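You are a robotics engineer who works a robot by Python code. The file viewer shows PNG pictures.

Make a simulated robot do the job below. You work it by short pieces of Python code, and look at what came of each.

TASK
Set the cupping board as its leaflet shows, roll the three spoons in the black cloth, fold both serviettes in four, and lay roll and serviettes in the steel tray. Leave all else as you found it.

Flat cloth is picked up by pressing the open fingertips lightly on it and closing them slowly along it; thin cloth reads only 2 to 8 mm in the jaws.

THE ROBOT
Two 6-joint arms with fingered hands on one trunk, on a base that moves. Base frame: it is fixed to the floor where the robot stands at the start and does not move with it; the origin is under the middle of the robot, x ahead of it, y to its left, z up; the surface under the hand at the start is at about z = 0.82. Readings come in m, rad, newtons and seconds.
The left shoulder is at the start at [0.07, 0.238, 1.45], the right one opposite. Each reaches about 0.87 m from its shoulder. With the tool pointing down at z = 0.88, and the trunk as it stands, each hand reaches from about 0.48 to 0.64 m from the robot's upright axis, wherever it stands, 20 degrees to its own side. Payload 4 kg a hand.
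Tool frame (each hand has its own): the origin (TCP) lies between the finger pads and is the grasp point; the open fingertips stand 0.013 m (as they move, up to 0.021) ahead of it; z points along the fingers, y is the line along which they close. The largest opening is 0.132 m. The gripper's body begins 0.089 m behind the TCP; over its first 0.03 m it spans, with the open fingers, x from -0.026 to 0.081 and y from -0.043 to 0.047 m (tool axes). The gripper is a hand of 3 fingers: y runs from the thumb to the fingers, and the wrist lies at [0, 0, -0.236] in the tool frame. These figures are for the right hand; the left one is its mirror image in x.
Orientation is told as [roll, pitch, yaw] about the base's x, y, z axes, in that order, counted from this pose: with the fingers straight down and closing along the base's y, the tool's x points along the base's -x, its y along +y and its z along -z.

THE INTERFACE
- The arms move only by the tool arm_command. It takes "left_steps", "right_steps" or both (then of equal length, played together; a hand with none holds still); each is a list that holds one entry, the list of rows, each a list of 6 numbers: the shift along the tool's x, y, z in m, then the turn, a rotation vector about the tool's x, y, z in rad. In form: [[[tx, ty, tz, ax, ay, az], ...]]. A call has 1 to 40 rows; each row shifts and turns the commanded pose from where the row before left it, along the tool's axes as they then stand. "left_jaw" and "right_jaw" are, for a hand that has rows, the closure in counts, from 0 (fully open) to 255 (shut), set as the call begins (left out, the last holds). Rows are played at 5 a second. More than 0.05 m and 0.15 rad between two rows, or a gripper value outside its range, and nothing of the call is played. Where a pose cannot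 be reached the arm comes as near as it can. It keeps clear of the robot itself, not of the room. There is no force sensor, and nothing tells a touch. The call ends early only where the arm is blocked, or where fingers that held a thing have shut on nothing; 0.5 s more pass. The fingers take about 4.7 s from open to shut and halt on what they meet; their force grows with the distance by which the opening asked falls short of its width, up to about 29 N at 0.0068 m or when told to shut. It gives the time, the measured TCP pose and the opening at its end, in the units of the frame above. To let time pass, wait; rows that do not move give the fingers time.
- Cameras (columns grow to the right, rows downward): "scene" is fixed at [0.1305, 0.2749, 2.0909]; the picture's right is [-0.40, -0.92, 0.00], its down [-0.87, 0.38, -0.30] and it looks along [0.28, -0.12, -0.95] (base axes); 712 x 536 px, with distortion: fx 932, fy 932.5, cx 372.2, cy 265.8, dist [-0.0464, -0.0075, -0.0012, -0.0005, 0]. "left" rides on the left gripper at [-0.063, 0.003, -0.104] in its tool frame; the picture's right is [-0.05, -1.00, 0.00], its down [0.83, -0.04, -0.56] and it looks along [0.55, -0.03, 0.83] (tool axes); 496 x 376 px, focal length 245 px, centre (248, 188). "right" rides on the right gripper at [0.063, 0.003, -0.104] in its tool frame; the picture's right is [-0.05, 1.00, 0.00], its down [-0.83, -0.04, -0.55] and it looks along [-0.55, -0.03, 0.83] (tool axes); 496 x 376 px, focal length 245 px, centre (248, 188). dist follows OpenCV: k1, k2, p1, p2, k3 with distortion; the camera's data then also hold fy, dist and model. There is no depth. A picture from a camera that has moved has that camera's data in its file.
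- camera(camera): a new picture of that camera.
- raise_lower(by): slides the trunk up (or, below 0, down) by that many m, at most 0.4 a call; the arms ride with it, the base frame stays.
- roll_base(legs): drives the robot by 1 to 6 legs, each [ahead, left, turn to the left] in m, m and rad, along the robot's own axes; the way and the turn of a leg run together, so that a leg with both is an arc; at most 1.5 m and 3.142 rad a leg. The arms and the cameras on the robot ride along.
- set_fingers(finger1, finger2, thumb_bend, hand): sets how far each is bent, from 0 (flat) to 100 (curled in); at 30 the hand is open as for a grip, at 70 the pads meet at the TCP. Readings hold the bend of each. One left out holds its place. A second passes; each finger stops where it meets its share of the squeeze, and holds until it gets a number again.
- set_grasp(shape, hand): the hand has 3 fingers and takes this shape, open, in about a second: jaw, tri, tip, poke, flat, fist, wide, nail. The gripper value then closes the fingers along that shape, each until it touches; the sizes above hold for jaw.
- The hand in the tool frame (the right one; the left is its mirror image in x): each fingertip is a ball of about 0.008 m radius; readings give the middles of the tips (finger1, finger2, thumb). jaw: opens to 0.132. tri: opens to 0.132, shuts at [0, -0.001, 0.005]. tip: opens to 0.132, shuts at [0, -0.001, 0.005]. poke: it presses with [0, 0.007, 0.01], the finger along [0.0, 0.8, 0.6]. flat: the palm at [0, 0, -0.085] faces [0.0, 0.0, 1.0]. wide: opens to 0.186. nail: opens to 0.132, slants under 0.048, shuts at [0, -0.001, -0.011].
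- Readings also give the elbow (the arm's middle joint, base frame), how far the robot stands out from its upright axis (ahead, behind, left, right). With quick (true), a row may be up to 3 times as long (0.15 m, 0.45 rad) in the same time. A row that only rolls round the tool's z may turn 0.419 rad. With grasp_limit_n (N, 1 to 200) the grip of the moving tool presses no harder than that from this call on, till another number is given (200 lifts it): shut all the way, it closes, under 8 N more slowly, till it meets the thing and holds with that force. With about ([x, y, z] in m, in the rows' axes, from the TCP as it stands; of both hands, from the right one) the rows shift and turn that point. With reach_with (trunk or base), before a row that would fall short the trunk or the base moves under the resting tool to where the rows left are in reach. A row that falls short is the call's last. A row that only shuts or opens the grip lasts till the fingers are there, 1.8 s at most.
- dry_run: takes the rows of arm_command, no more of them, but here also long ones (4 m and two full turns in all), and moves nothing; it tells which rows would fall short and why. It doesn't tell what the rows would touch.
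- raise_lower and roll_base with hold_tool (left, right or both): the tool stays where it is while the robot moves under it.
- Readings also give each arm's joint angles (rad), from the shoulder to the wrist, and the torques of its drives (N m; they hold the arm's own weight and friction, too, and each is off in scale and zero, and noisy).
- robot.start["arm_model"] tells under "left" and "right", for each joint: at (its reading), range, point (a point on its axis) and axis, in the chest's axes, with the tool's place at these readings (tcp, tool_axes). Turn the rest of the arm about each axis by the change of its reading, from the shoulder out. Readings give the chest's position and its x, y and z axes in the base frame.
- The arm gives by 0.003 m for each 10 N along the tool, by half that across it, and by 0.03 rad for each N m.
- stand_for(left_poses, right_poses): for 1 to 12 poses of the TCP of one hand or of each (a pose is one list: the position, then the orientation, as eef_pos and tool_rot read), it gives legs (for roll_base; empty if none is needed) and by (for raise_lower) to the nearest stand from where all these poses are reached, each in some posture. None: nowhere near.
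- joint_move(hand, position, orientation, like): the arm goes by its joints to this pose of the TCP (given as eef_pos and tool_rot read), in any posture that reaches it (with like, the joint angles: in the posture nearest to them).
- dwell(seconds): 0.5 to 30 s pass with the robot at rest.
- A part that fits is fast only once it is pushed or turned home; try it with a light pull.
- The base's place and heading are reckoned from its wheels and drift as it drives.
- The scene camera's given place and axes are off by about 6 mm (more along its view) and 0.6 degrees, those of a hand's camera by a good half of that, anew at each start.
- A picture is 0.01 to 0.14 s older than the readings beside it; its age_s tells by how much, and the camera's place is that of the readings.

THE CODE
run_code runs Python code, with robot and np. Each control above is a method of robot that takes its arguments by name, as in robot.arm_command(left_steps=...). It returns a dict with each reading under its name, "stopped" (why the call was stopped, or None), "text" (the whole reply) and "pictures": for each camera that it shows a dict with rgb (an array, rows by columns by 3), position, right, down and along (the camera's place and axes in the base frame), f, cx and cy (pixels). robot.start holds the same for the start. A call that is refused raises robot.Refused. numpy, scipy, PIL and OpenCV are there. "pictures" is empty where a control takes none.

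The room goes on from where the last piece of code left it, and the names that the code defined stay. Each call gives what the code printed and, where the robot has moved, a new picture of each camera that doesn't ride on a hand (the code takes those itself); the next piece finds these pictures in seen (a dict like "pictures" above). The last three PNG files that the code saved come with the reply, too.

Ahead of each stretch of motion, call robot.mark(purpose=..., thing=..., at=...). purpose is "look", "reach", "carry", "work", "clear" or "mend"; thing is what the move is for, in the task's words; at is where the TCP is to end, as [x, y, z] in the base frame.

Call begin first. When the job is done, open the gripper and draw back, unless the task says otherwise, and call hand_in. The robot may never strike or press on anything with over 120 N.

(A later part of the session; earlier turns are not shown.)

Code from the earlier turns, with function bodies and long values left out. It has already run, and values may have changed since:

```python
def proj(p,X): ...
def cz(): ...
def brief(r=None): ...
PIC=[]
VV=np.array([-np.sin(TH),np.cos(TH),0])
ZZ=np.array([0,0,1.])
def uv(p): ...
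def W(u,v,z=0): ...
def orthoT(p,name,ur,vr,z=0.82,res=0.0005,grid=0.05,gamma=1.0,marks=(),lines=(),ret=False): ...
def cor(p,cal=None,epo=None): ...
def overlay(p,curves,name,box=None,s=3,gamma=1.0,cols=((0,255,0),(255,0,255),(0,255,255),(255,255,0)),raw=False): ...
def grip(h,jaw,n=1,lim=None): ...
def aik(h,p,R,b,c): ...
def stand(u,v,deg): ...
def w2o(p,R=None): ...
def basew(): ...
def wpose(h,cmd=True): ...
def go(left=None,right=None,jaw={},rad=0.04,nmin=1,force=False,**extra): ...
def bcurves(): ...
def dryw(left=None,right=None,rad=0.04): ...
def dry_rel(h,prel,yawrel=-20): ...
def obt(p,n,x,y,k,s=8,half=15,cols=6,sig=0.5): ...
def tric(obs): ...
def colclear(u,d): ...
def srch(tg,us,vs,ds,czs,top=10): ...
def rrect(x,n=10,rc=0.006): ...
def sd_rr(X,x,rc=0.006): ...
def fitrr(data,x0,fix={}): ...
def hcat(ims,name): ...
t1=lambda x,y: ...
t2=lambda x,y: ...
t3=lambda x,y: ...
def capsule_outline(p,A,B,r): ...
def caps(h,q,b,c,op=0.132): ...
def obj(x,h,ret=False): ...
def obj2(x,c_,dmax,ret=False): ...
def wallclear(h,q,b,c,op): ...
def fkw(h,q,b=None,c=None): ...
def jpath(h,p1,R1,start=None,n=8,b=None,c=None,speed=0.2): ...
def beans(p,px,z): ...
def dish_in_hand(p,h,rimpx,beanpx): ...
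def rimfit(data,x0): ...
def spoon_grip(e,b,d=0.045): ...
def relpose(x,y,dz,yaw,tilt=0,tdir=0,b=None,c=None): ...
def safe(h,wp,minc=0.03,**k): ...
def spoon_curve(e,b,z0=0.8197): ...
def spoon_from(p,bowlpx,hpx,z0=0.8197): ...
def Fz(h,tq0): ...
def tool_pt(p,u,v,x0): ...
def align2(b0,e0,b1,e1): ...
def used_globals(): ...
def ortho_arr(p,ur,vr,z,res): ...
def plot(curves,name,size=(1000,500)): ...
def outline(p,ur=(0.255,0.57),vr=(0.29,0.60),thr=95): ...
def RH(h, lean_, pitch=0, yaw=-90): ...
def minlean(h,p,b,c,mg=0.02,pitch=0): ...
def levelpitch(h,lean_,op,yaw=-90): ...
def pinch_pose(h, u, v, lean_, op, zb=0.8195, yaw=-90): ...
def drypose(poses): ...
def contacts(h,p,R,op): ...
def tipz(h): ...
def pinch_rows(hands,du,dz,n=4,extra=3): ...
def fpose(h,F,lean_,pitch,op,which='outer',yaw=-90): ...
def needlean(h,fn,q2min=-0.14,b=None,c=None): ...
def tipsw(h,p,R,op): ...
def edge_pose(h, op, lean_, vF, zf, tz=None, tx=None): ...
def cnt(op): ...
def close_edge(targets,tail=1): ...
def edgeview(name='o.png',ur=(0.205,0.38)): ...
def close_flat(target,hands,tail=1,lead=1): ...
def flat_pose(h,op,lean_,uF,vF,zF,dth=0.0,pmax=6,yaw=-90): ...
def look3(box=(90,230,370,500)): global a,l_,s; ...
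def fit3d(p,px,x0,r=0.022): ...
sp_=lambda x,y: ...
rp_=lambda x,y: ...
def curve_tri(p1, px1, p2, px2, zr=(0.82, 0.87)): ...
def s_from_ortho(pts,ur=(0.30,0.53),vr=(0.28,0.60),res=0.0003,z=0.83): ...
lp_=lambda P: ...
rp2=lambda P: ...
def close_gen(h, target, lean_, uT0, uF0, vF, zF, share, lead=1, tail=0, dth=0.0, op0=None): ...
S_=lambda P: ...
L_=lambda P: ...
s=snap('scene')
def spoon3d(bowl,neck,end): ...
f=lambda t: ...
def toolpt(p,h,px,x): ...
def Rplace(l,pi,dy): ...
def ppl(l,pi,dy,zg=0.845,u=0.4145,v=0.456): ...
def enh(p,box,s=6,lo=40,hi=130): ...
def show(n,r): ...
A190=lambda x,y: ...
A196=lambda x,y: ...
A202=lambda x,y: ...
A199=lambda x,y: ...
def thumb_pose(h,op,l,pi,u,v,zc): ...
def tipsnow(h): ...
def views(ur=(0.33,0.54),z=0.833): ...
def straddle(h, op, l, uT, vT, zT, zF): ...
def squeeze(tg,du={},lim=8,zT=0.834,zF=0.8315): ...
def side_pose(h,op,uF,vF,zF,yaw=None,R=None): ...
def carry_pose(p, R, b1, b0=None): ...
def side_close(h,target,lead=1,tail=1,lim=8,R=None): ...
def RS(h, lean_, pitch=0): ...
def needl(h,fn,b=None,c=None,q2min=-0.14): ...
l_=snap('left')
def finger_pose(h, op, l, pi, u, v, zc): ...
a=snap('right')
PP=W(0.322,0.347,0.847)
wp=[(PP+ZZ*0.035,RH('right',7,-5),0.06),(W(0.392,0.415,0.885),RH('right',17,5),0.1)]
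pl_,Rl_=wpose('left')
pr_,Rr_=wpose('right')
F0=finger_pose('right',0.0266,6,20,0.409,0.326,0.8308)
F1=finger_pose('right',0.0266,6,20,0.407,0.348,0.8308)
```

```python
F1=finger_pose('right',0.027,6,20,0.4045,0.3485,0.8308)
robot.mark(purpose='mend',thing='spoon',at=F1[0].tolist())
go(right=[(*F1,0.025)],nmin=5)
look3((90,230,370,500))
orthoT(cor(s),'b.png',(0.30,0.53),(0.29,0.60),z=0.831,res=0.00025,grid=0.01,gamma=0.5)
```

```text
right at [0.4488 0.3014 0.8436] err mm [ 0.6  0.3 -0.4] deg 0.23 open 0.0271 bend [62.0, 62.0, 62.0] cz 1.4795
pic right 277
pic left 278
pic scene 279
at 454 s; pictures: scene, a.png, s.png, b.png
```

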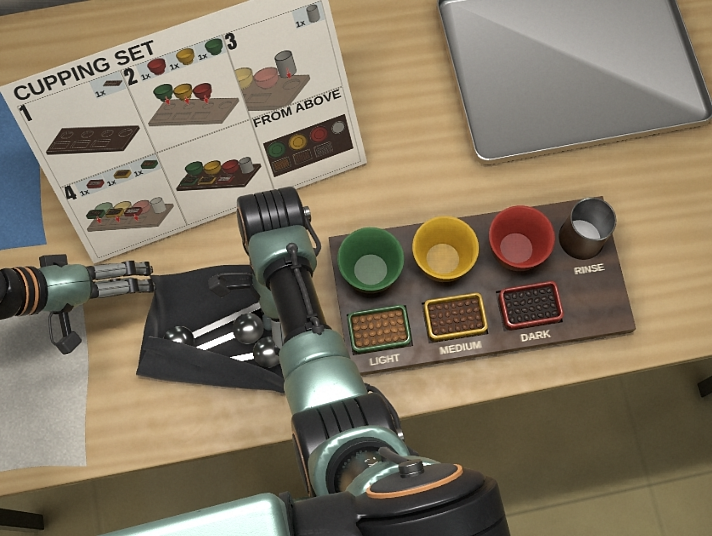

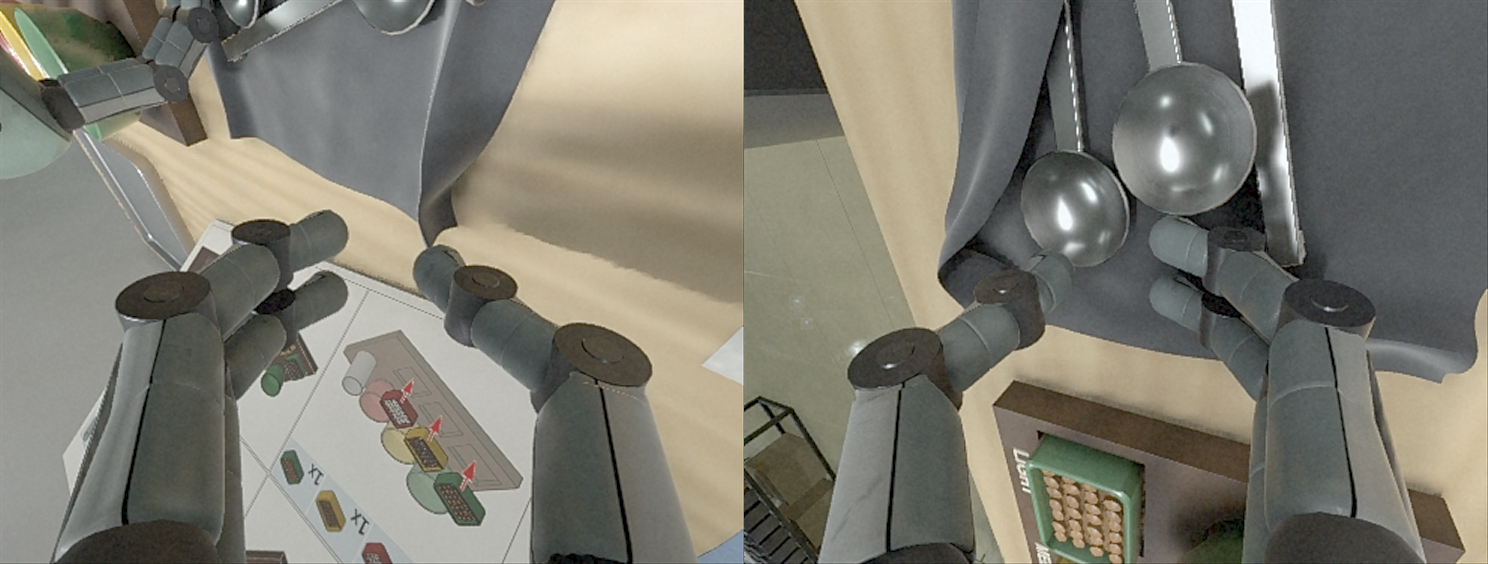

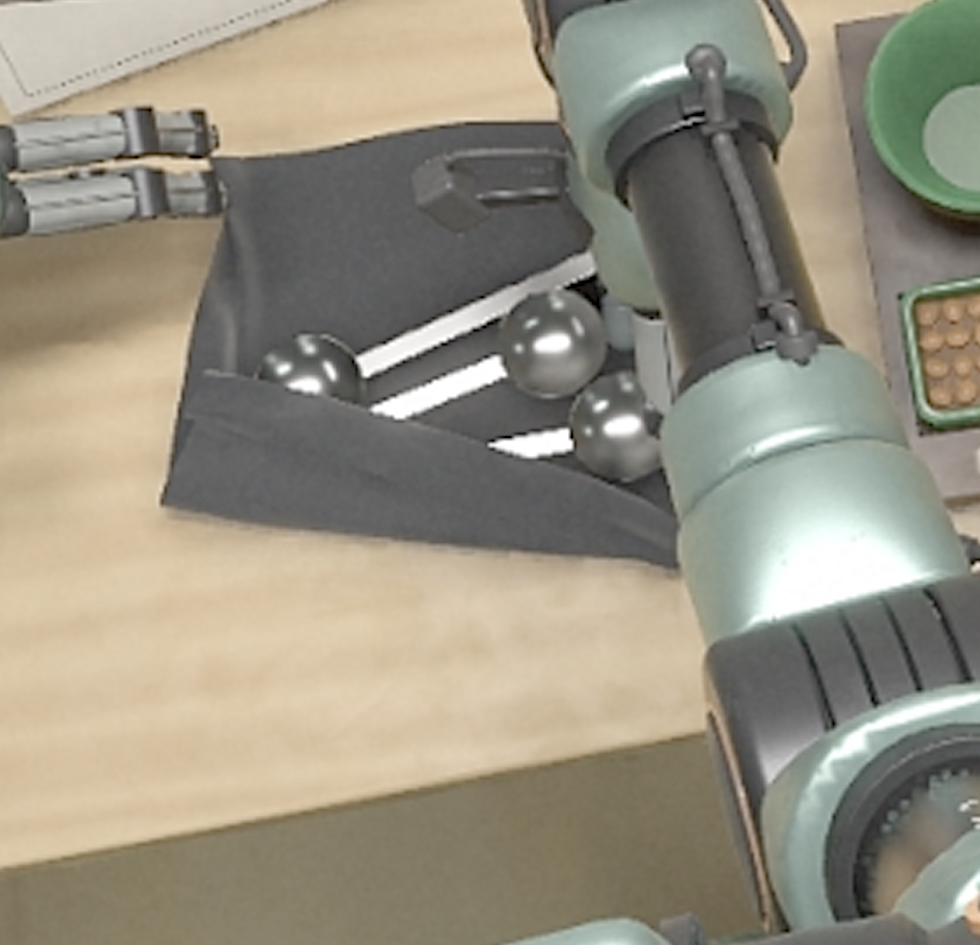

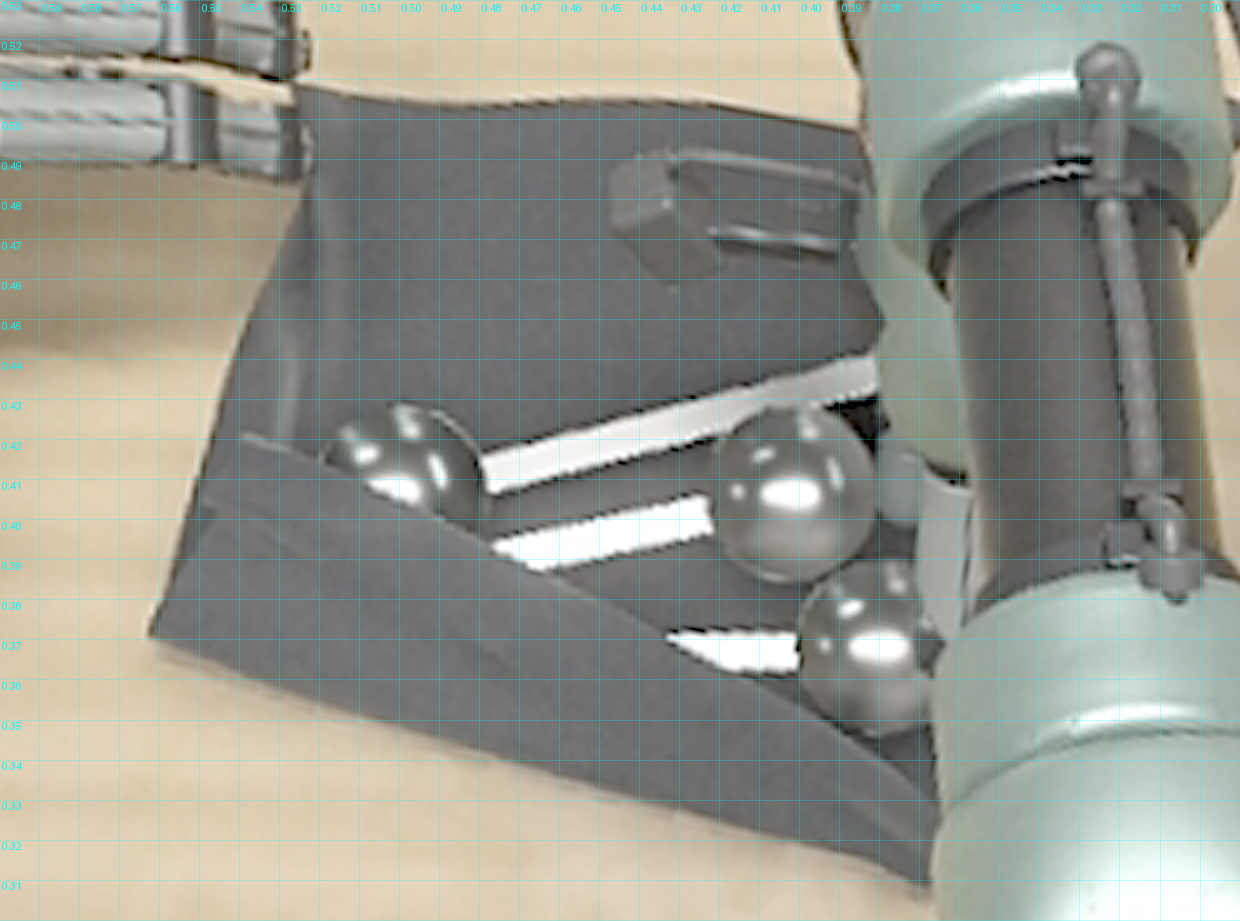

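```python
for u_,v_,pi in ((0.42,0.533,10),(0.42,0.533,0),(0.33,0.55,0),(0.33,0.55,-10)):
    print(needl('left',lambda l:(W(u_,v_,0.85),RH('left',l,pi))))
pr_,Rr_=wpose('right')
wl=[(W(0.418,0.537,0.878),RH('left',42,5),0.08)]; wr=[(pr_+ZZ*0.015-VV*0.004,Rr_,0.05),(W(0.378,0.362,0.89),RH('right',10,5),0.06)]
safe('left',wl,0.02,op=0.03)
robot.mark(purpose='mend',thing='black cloth',at=wl[0][0].tolist())
go(left=wl,right=wr,rad=0.008,jaw={'left':cnt(0.03)})
look3((90,230,370,500))
overlay(l_,[],'b.png',box=(110,40,400,280),s=4,gamma=0.5)
```

```text
37.5
39.0
37.0
37.5
left rows 17 margin 0.04 leaflet (0.063, 'f2', [0.483, 0.535])
  left at [0.5086 0.4702 0.8775] err mm [ 0.3 -0.4 -0.5] deg 0.09 open 0.0293 bend [61.0, 61.0, 61.0] cz 1.4795
  right at [0.4403 0.3046 0.89  ] err mm [0.1 0.1 0. ] deg 0.10 open 0.0271 bend [62.0, 62.0, 62.0] cz 1.4795
pic right 280
pic left 281
pic scene 282
at 458 s; pictures: scene, a.png, s.png, b.png
```

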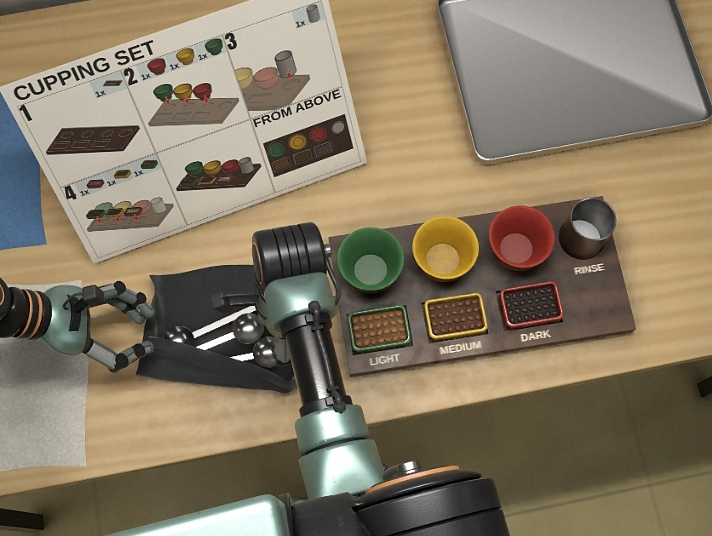

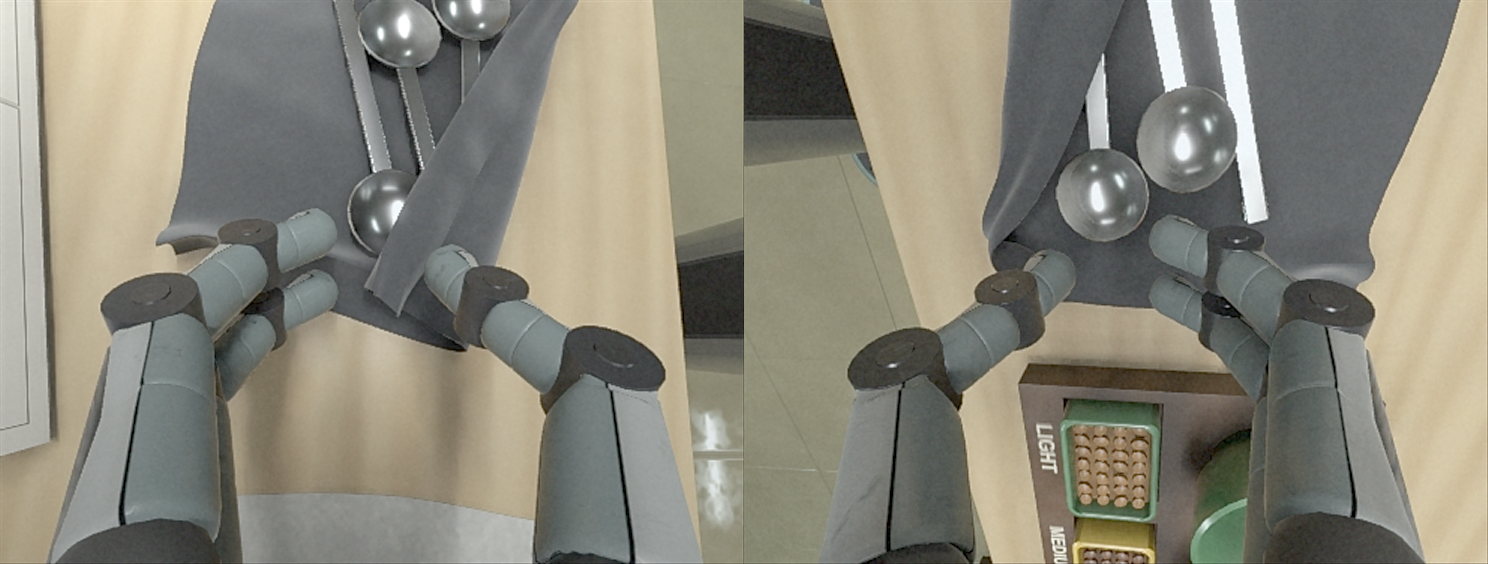

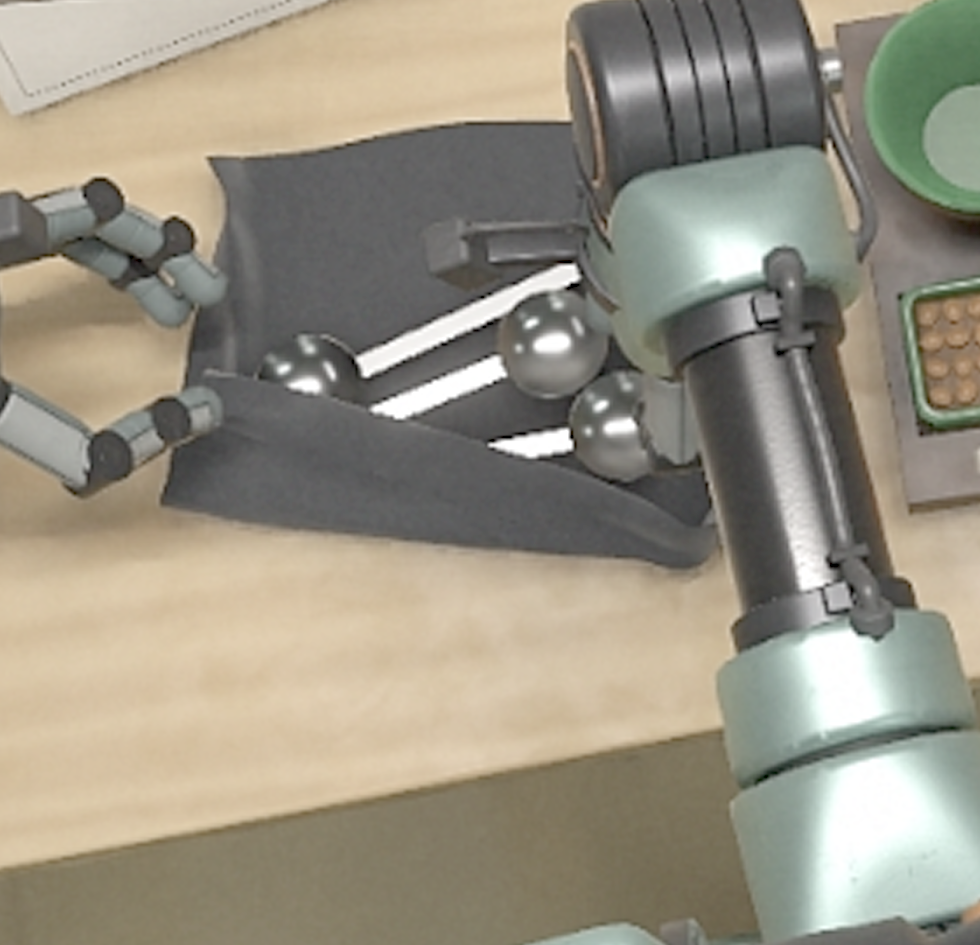

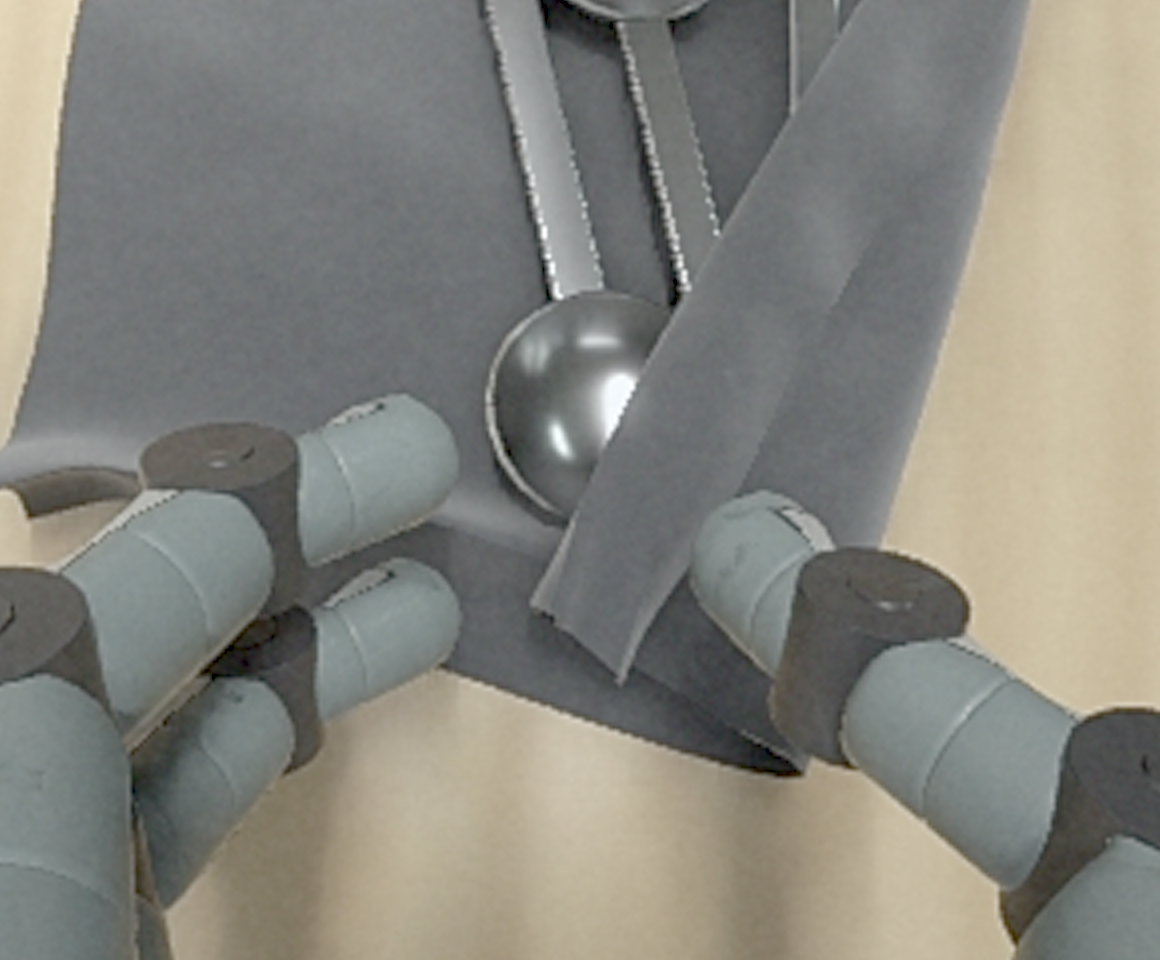

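```python
Lp=lambda x,y:(l_,x/4+110,y/4+40)
def S279(u,v): 
    px=proj(cor(PIC[279]),W(u,v,0.831)[None])[0]; return (PIC[279],px[0],px[1])
show('lip end',tric([Lp(532,605),S279(0.4213,0.539)]))
show('hem corner',tric([Lp(622,683),S279(0.4035,0.5495)]))
show('fold end',tric([Lp(803,772),S279(0.3712,0.5628)]))
show('B corner',tric([(l_,157/1.5,243/1.5),(s,207/3.5+90,157/3.5+230)]))
hcat([enh(PIC[279],(130,310,200,385),9,20,90),enh(l_,(225,130,325,245),6,30,130),enh(PIC[275],(270,0,340,40),7,30,140)],'a.png')
```

```text
lip end [0.4198 0.5368] 0.8387 [0.001 0.001]
hem corner [0.4035 0.5485] 0.8325 [0.0008 0.0008]
fold end [0.3713 0.5622] 0.8312 [0.0006 0.0006]
B corner [0.5032 0.5246] 0.8483 [0.0002 0.0002]
at 458 s; pictures: a.png
```

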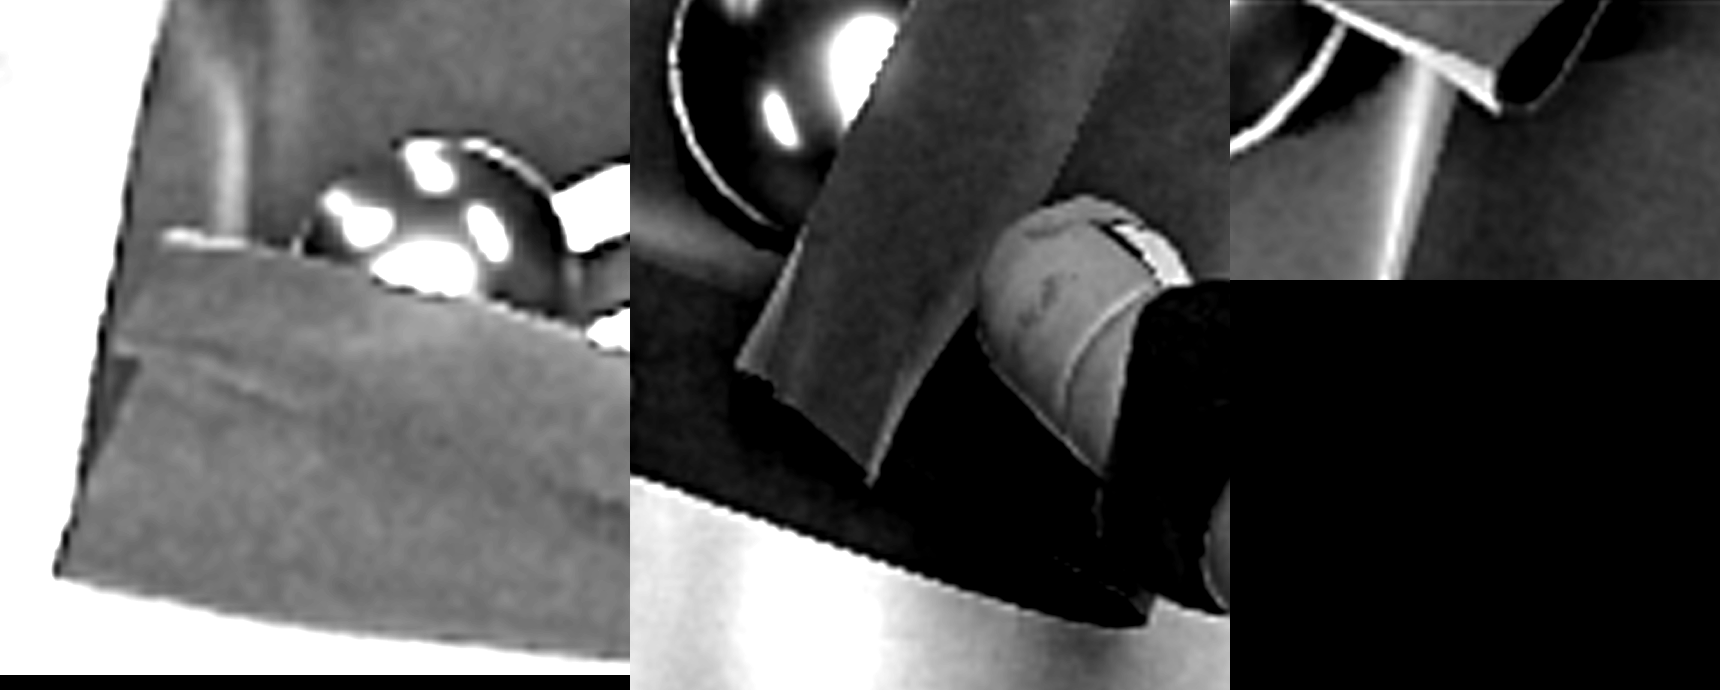

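```python
fp=lambda u,v,z,pi=10:finger_pose('left',0.0293,39,pi,u,v,z)
print([(uv(t).round(4),t[2].round(4)) for t in tipsw('left',*fp(0.433,0.531,0.8385),0.0293)])
wl=[(*fp(0.436,0.531,0.855),0.06),(*fp(0.433,0.531,0.8385),0.04),(*fp(0.385,0.537,0.8385),0.04)]
safe('left',wl+[(*fp(0.348,0.544,0.84),0.04)],0.02,op=0.03,rad=0.004)
robot.mark(purpose='mend',thing='black cloth',at=wl[-1][0].tolist())
go(left=wl,rad=0.004)
look3((90,230,370,500))
overlay(l_,[],'b.png',box=(110,40,400,280),s=4,gamma=0.5)
```

```text
[(array([0.4356, 0.5123]), np.float64(0.8534)), (array([0.433, 0.531]), np.float64(0.8385)), (array([0.3888, 0.5222]), np.float64(0.8546))]
left rows 15 margin 0.02 leaflet (0.065, 'f1', [0.411, 0.525])
  left at [0.4545 0.4728 0.8544] err mm [-0.2 -0.5  0.7] deg 0.08 open 0.0293 bend [61.0, 61.0, 61.0] cz 1.4795
pic right 283
pic left 284
pic scene 285
at 460 s; pictures: scene, a.png, s.png, b.png
```

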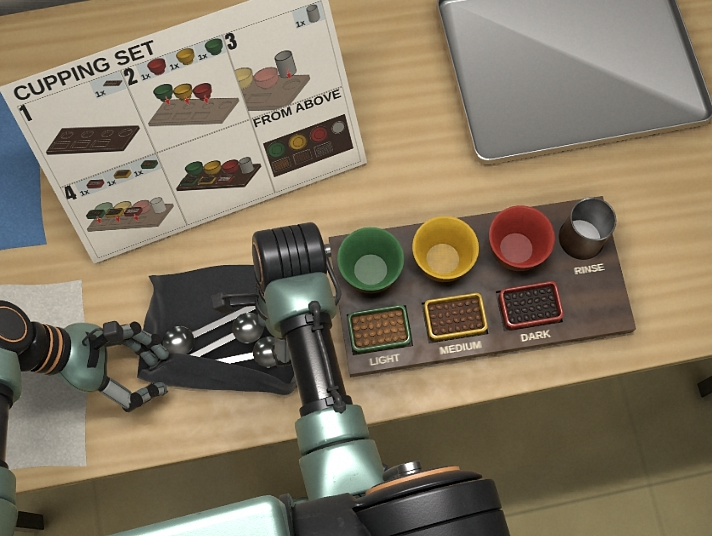

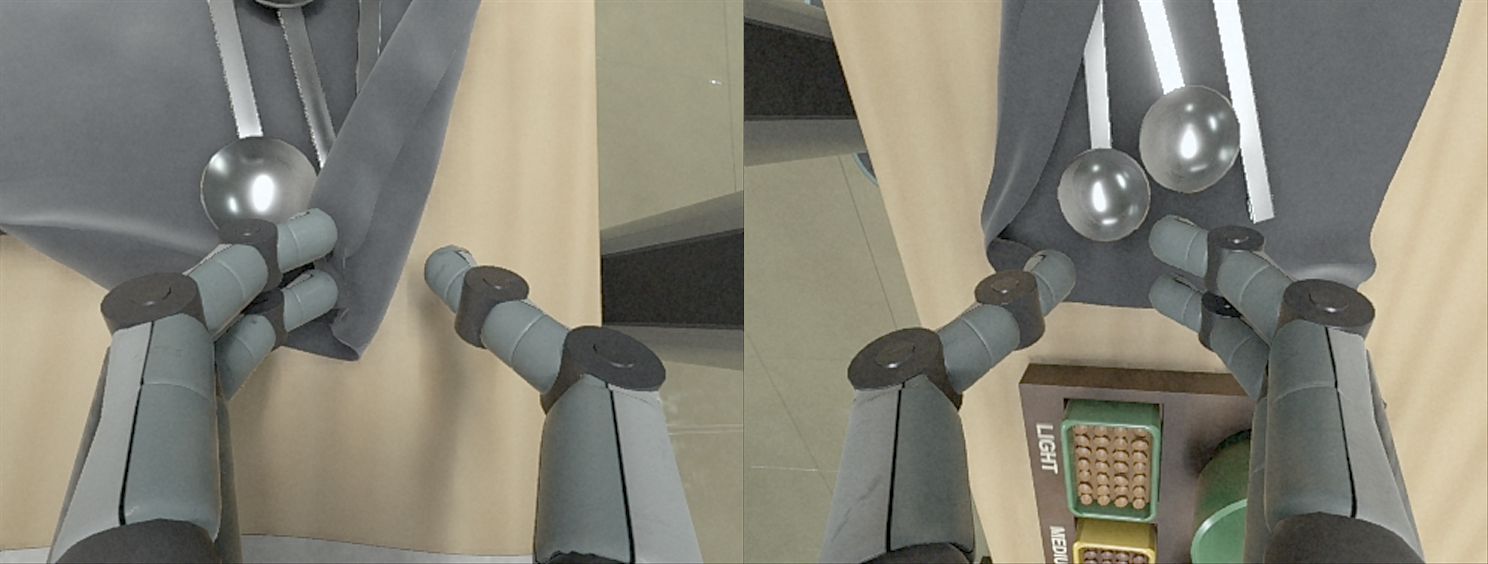

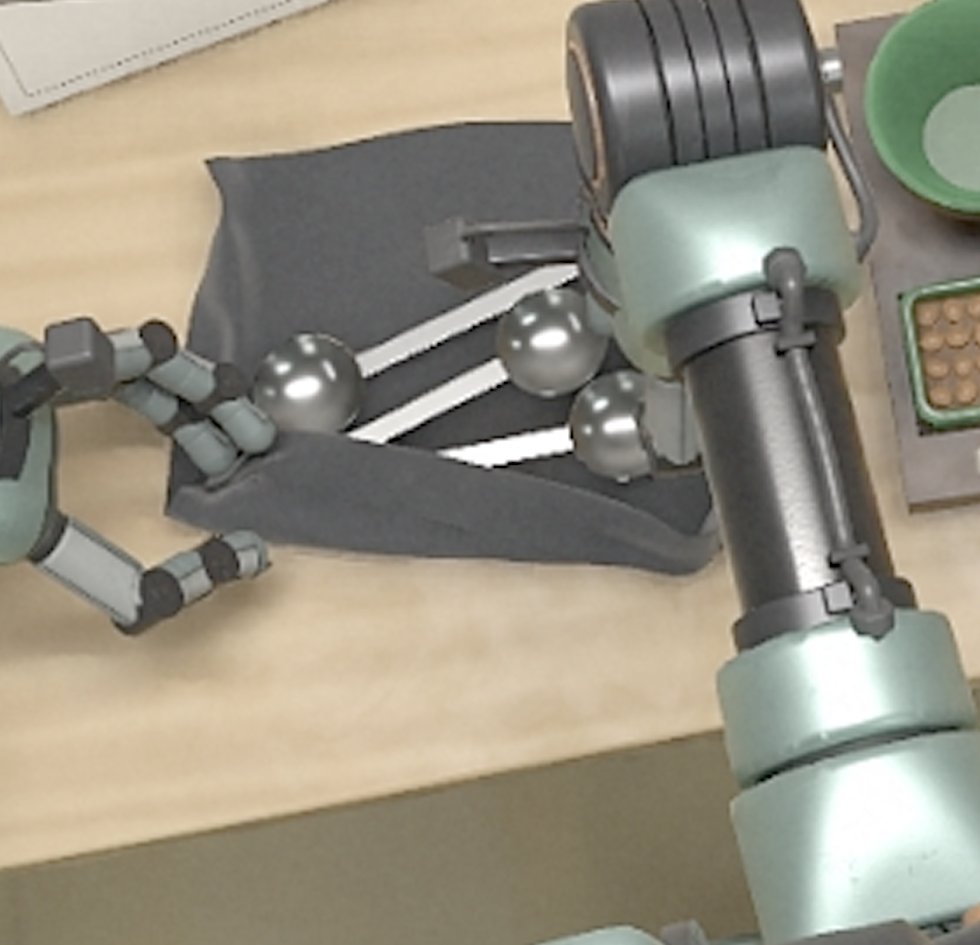

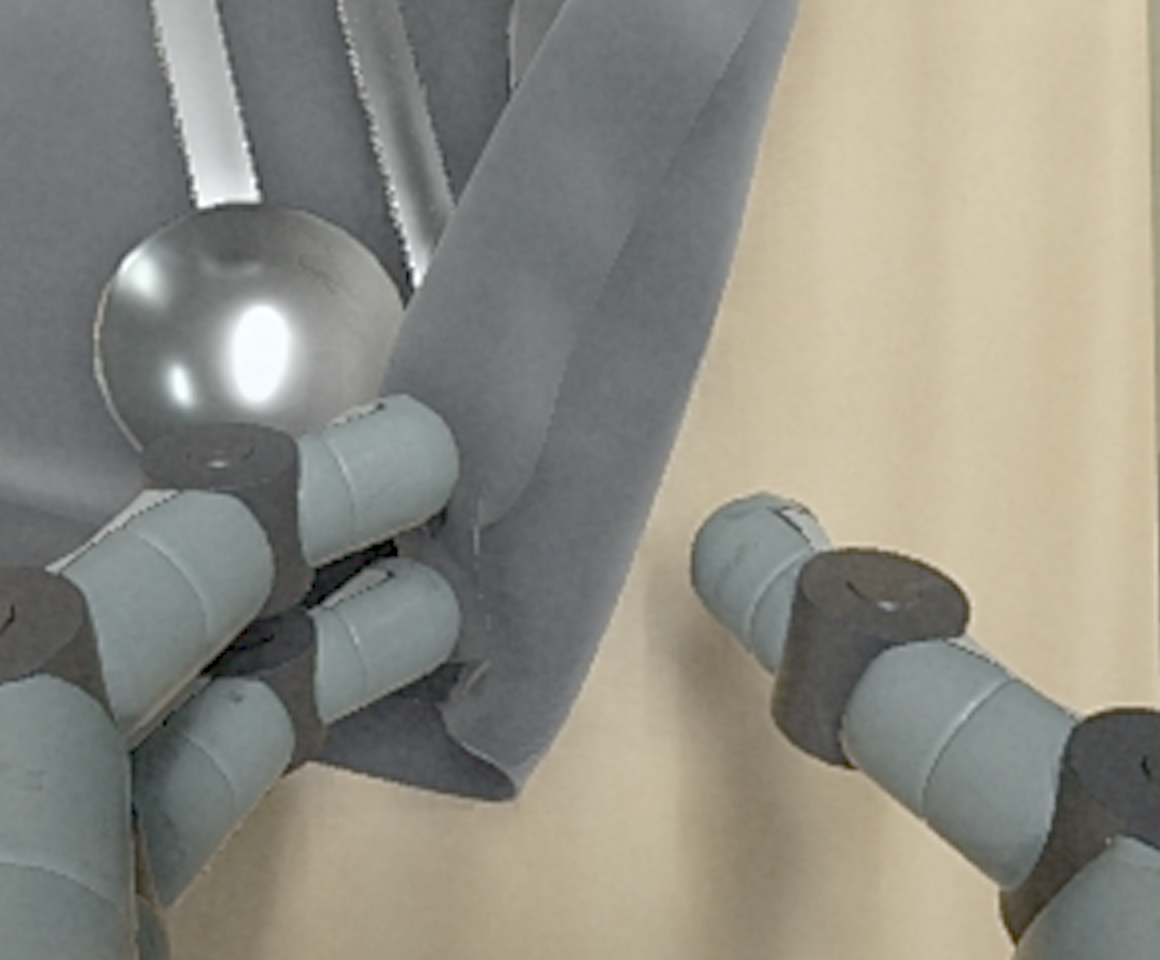

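```python
brief()
import inspect
look3((90,230,370,500))
```

```text
t 459.9 stopped None base [0.0634, 0.4971, -0.105] cz 1.4795 out [0.48, 0.26, 0.3, 0.3]
  left [0.4545, 0.4728, 0.8544] [-0.222, -0.668, -1.595] open 0.0293 bend [61.0, 61.0, 61.0] q [0.136, -0.148, 0.0, 1.087, 0.534, -1.431, -0.096]
  right [0.44, 0.3046, 0.8899] [-0.089, 0.175, -1.749] open 0.0271 bend [62.0, 62.0, 62.0] q [-0.014, -0.126, 0.0, 1.557, 0.054, -1.618, 0.068]
pic right 286
pic left 287
pic scene 288
at 460 s; pictures: a.png, s.png
```

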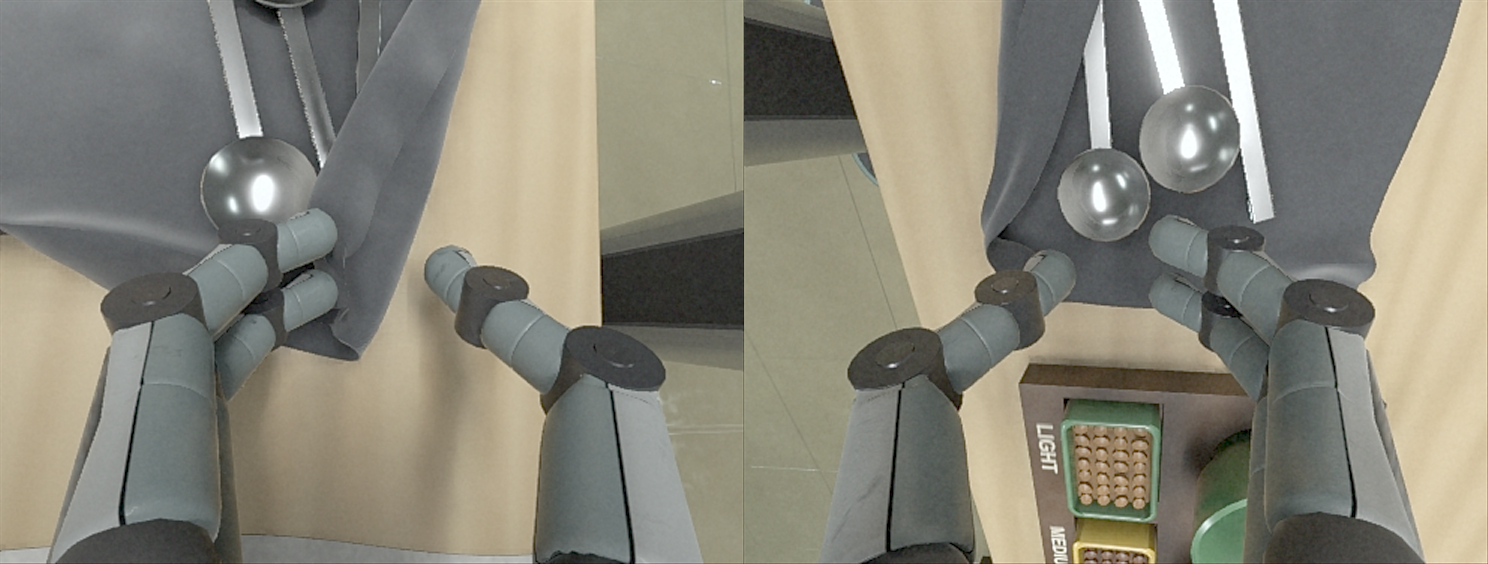

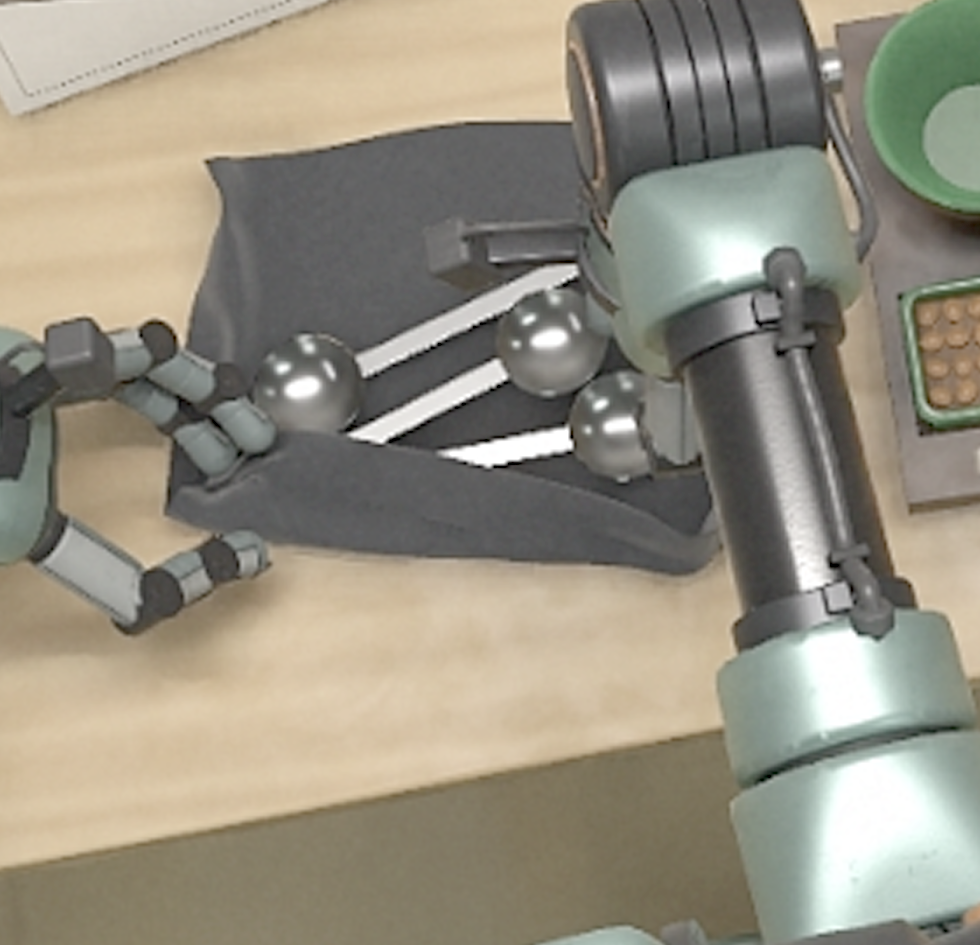

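```python
p,R=fp(0.348,0.544,0.84)
robot.mark(purpose="mend",thing="black cloth, near flap",at=[float(x) for x in w2o(p,R)[0]])
r=go(left=[(p,R,0.04)])
print(tipsnow('left'))
look3((90,230,370,500))
```

```text
left at [0.4193 0.4866 0.8557] err mm [-0.   0.4  0.5] deg 0.08 open 0.0293 bend [61.0, 61.0, 61.0] cz 1.4795
[(np.float64(0.3512), np.float64(0.525), np.float64(0.8551)), (np.float64(0.3475), np.float64(0.5444), np.float64(0.8404)), (np.float64(0.3028), np.float64(0.5354), np.float64(0.8564))]
pic right 289
pic left 290
pic scene 291
at 461 s; pictures: scene, a.png, s.png
```

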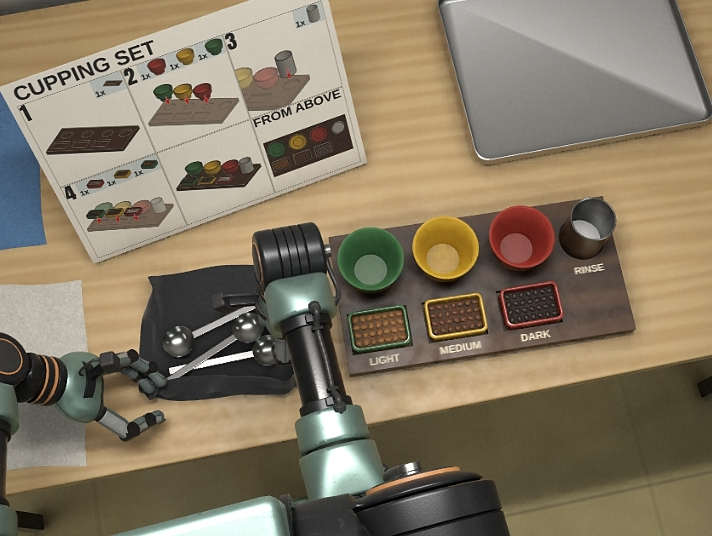

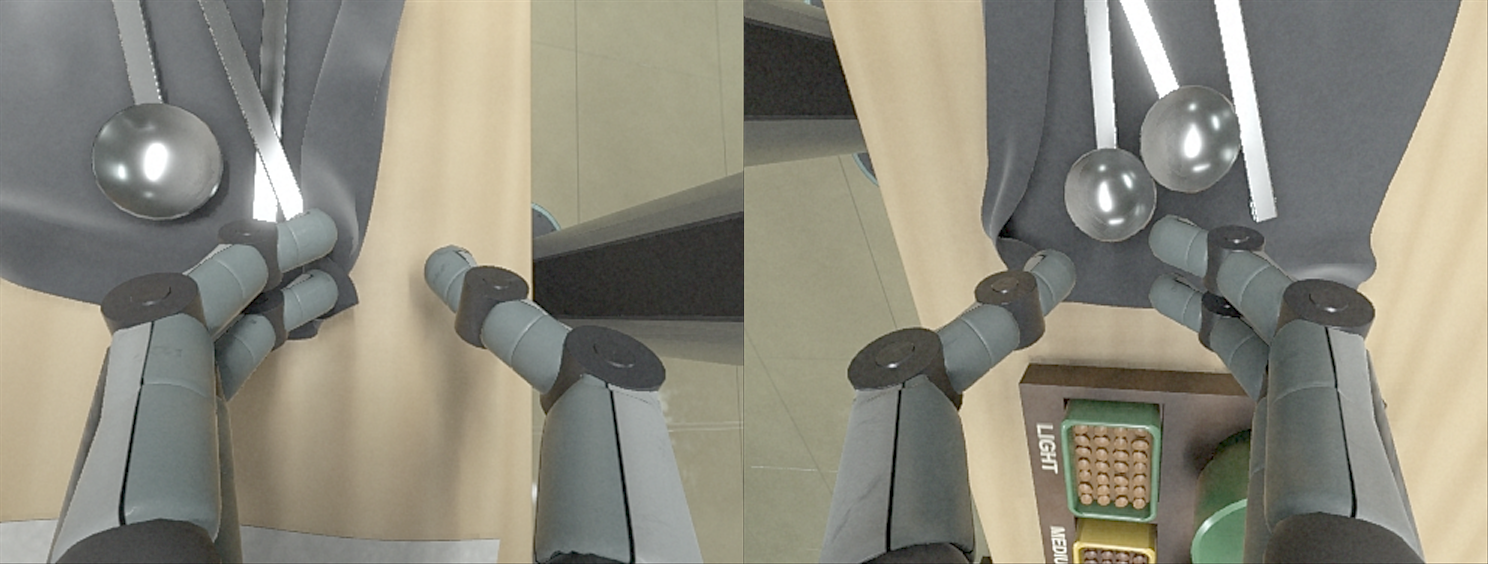

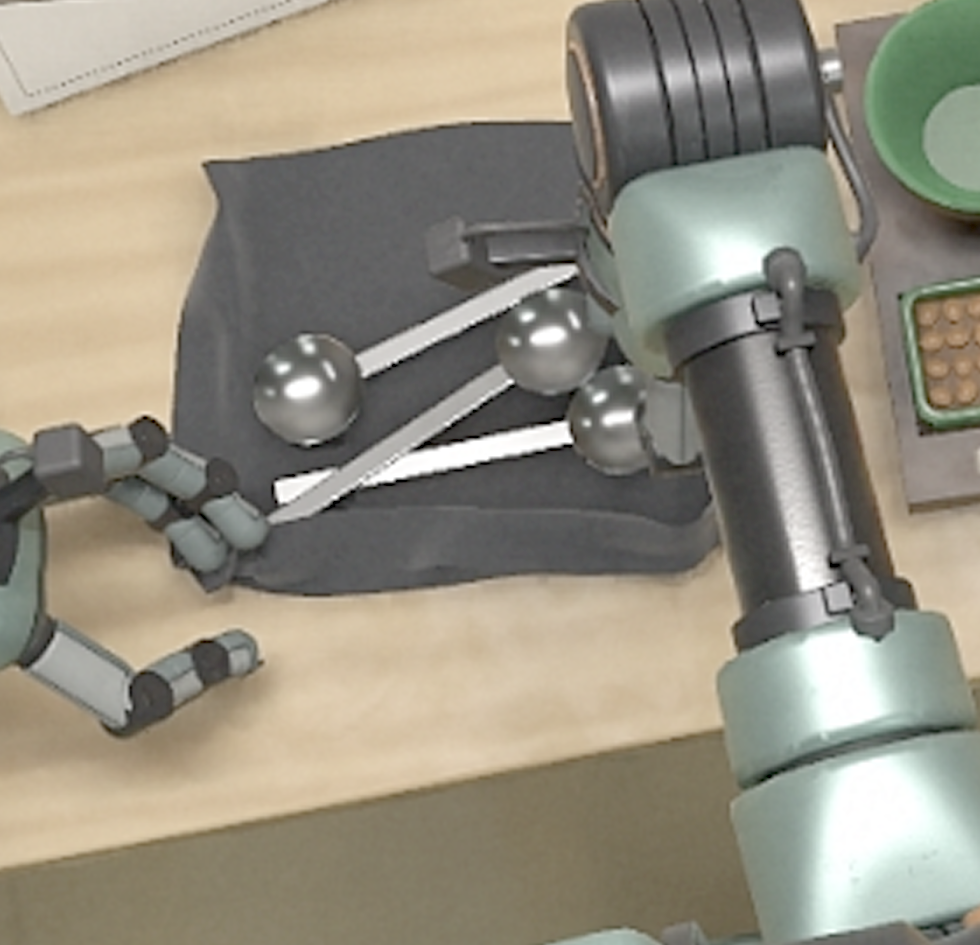

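```python
views(ur=(0.30,0.54),z=0.828)
```

```text
at 461 s; pictures: s.png, a.png
```

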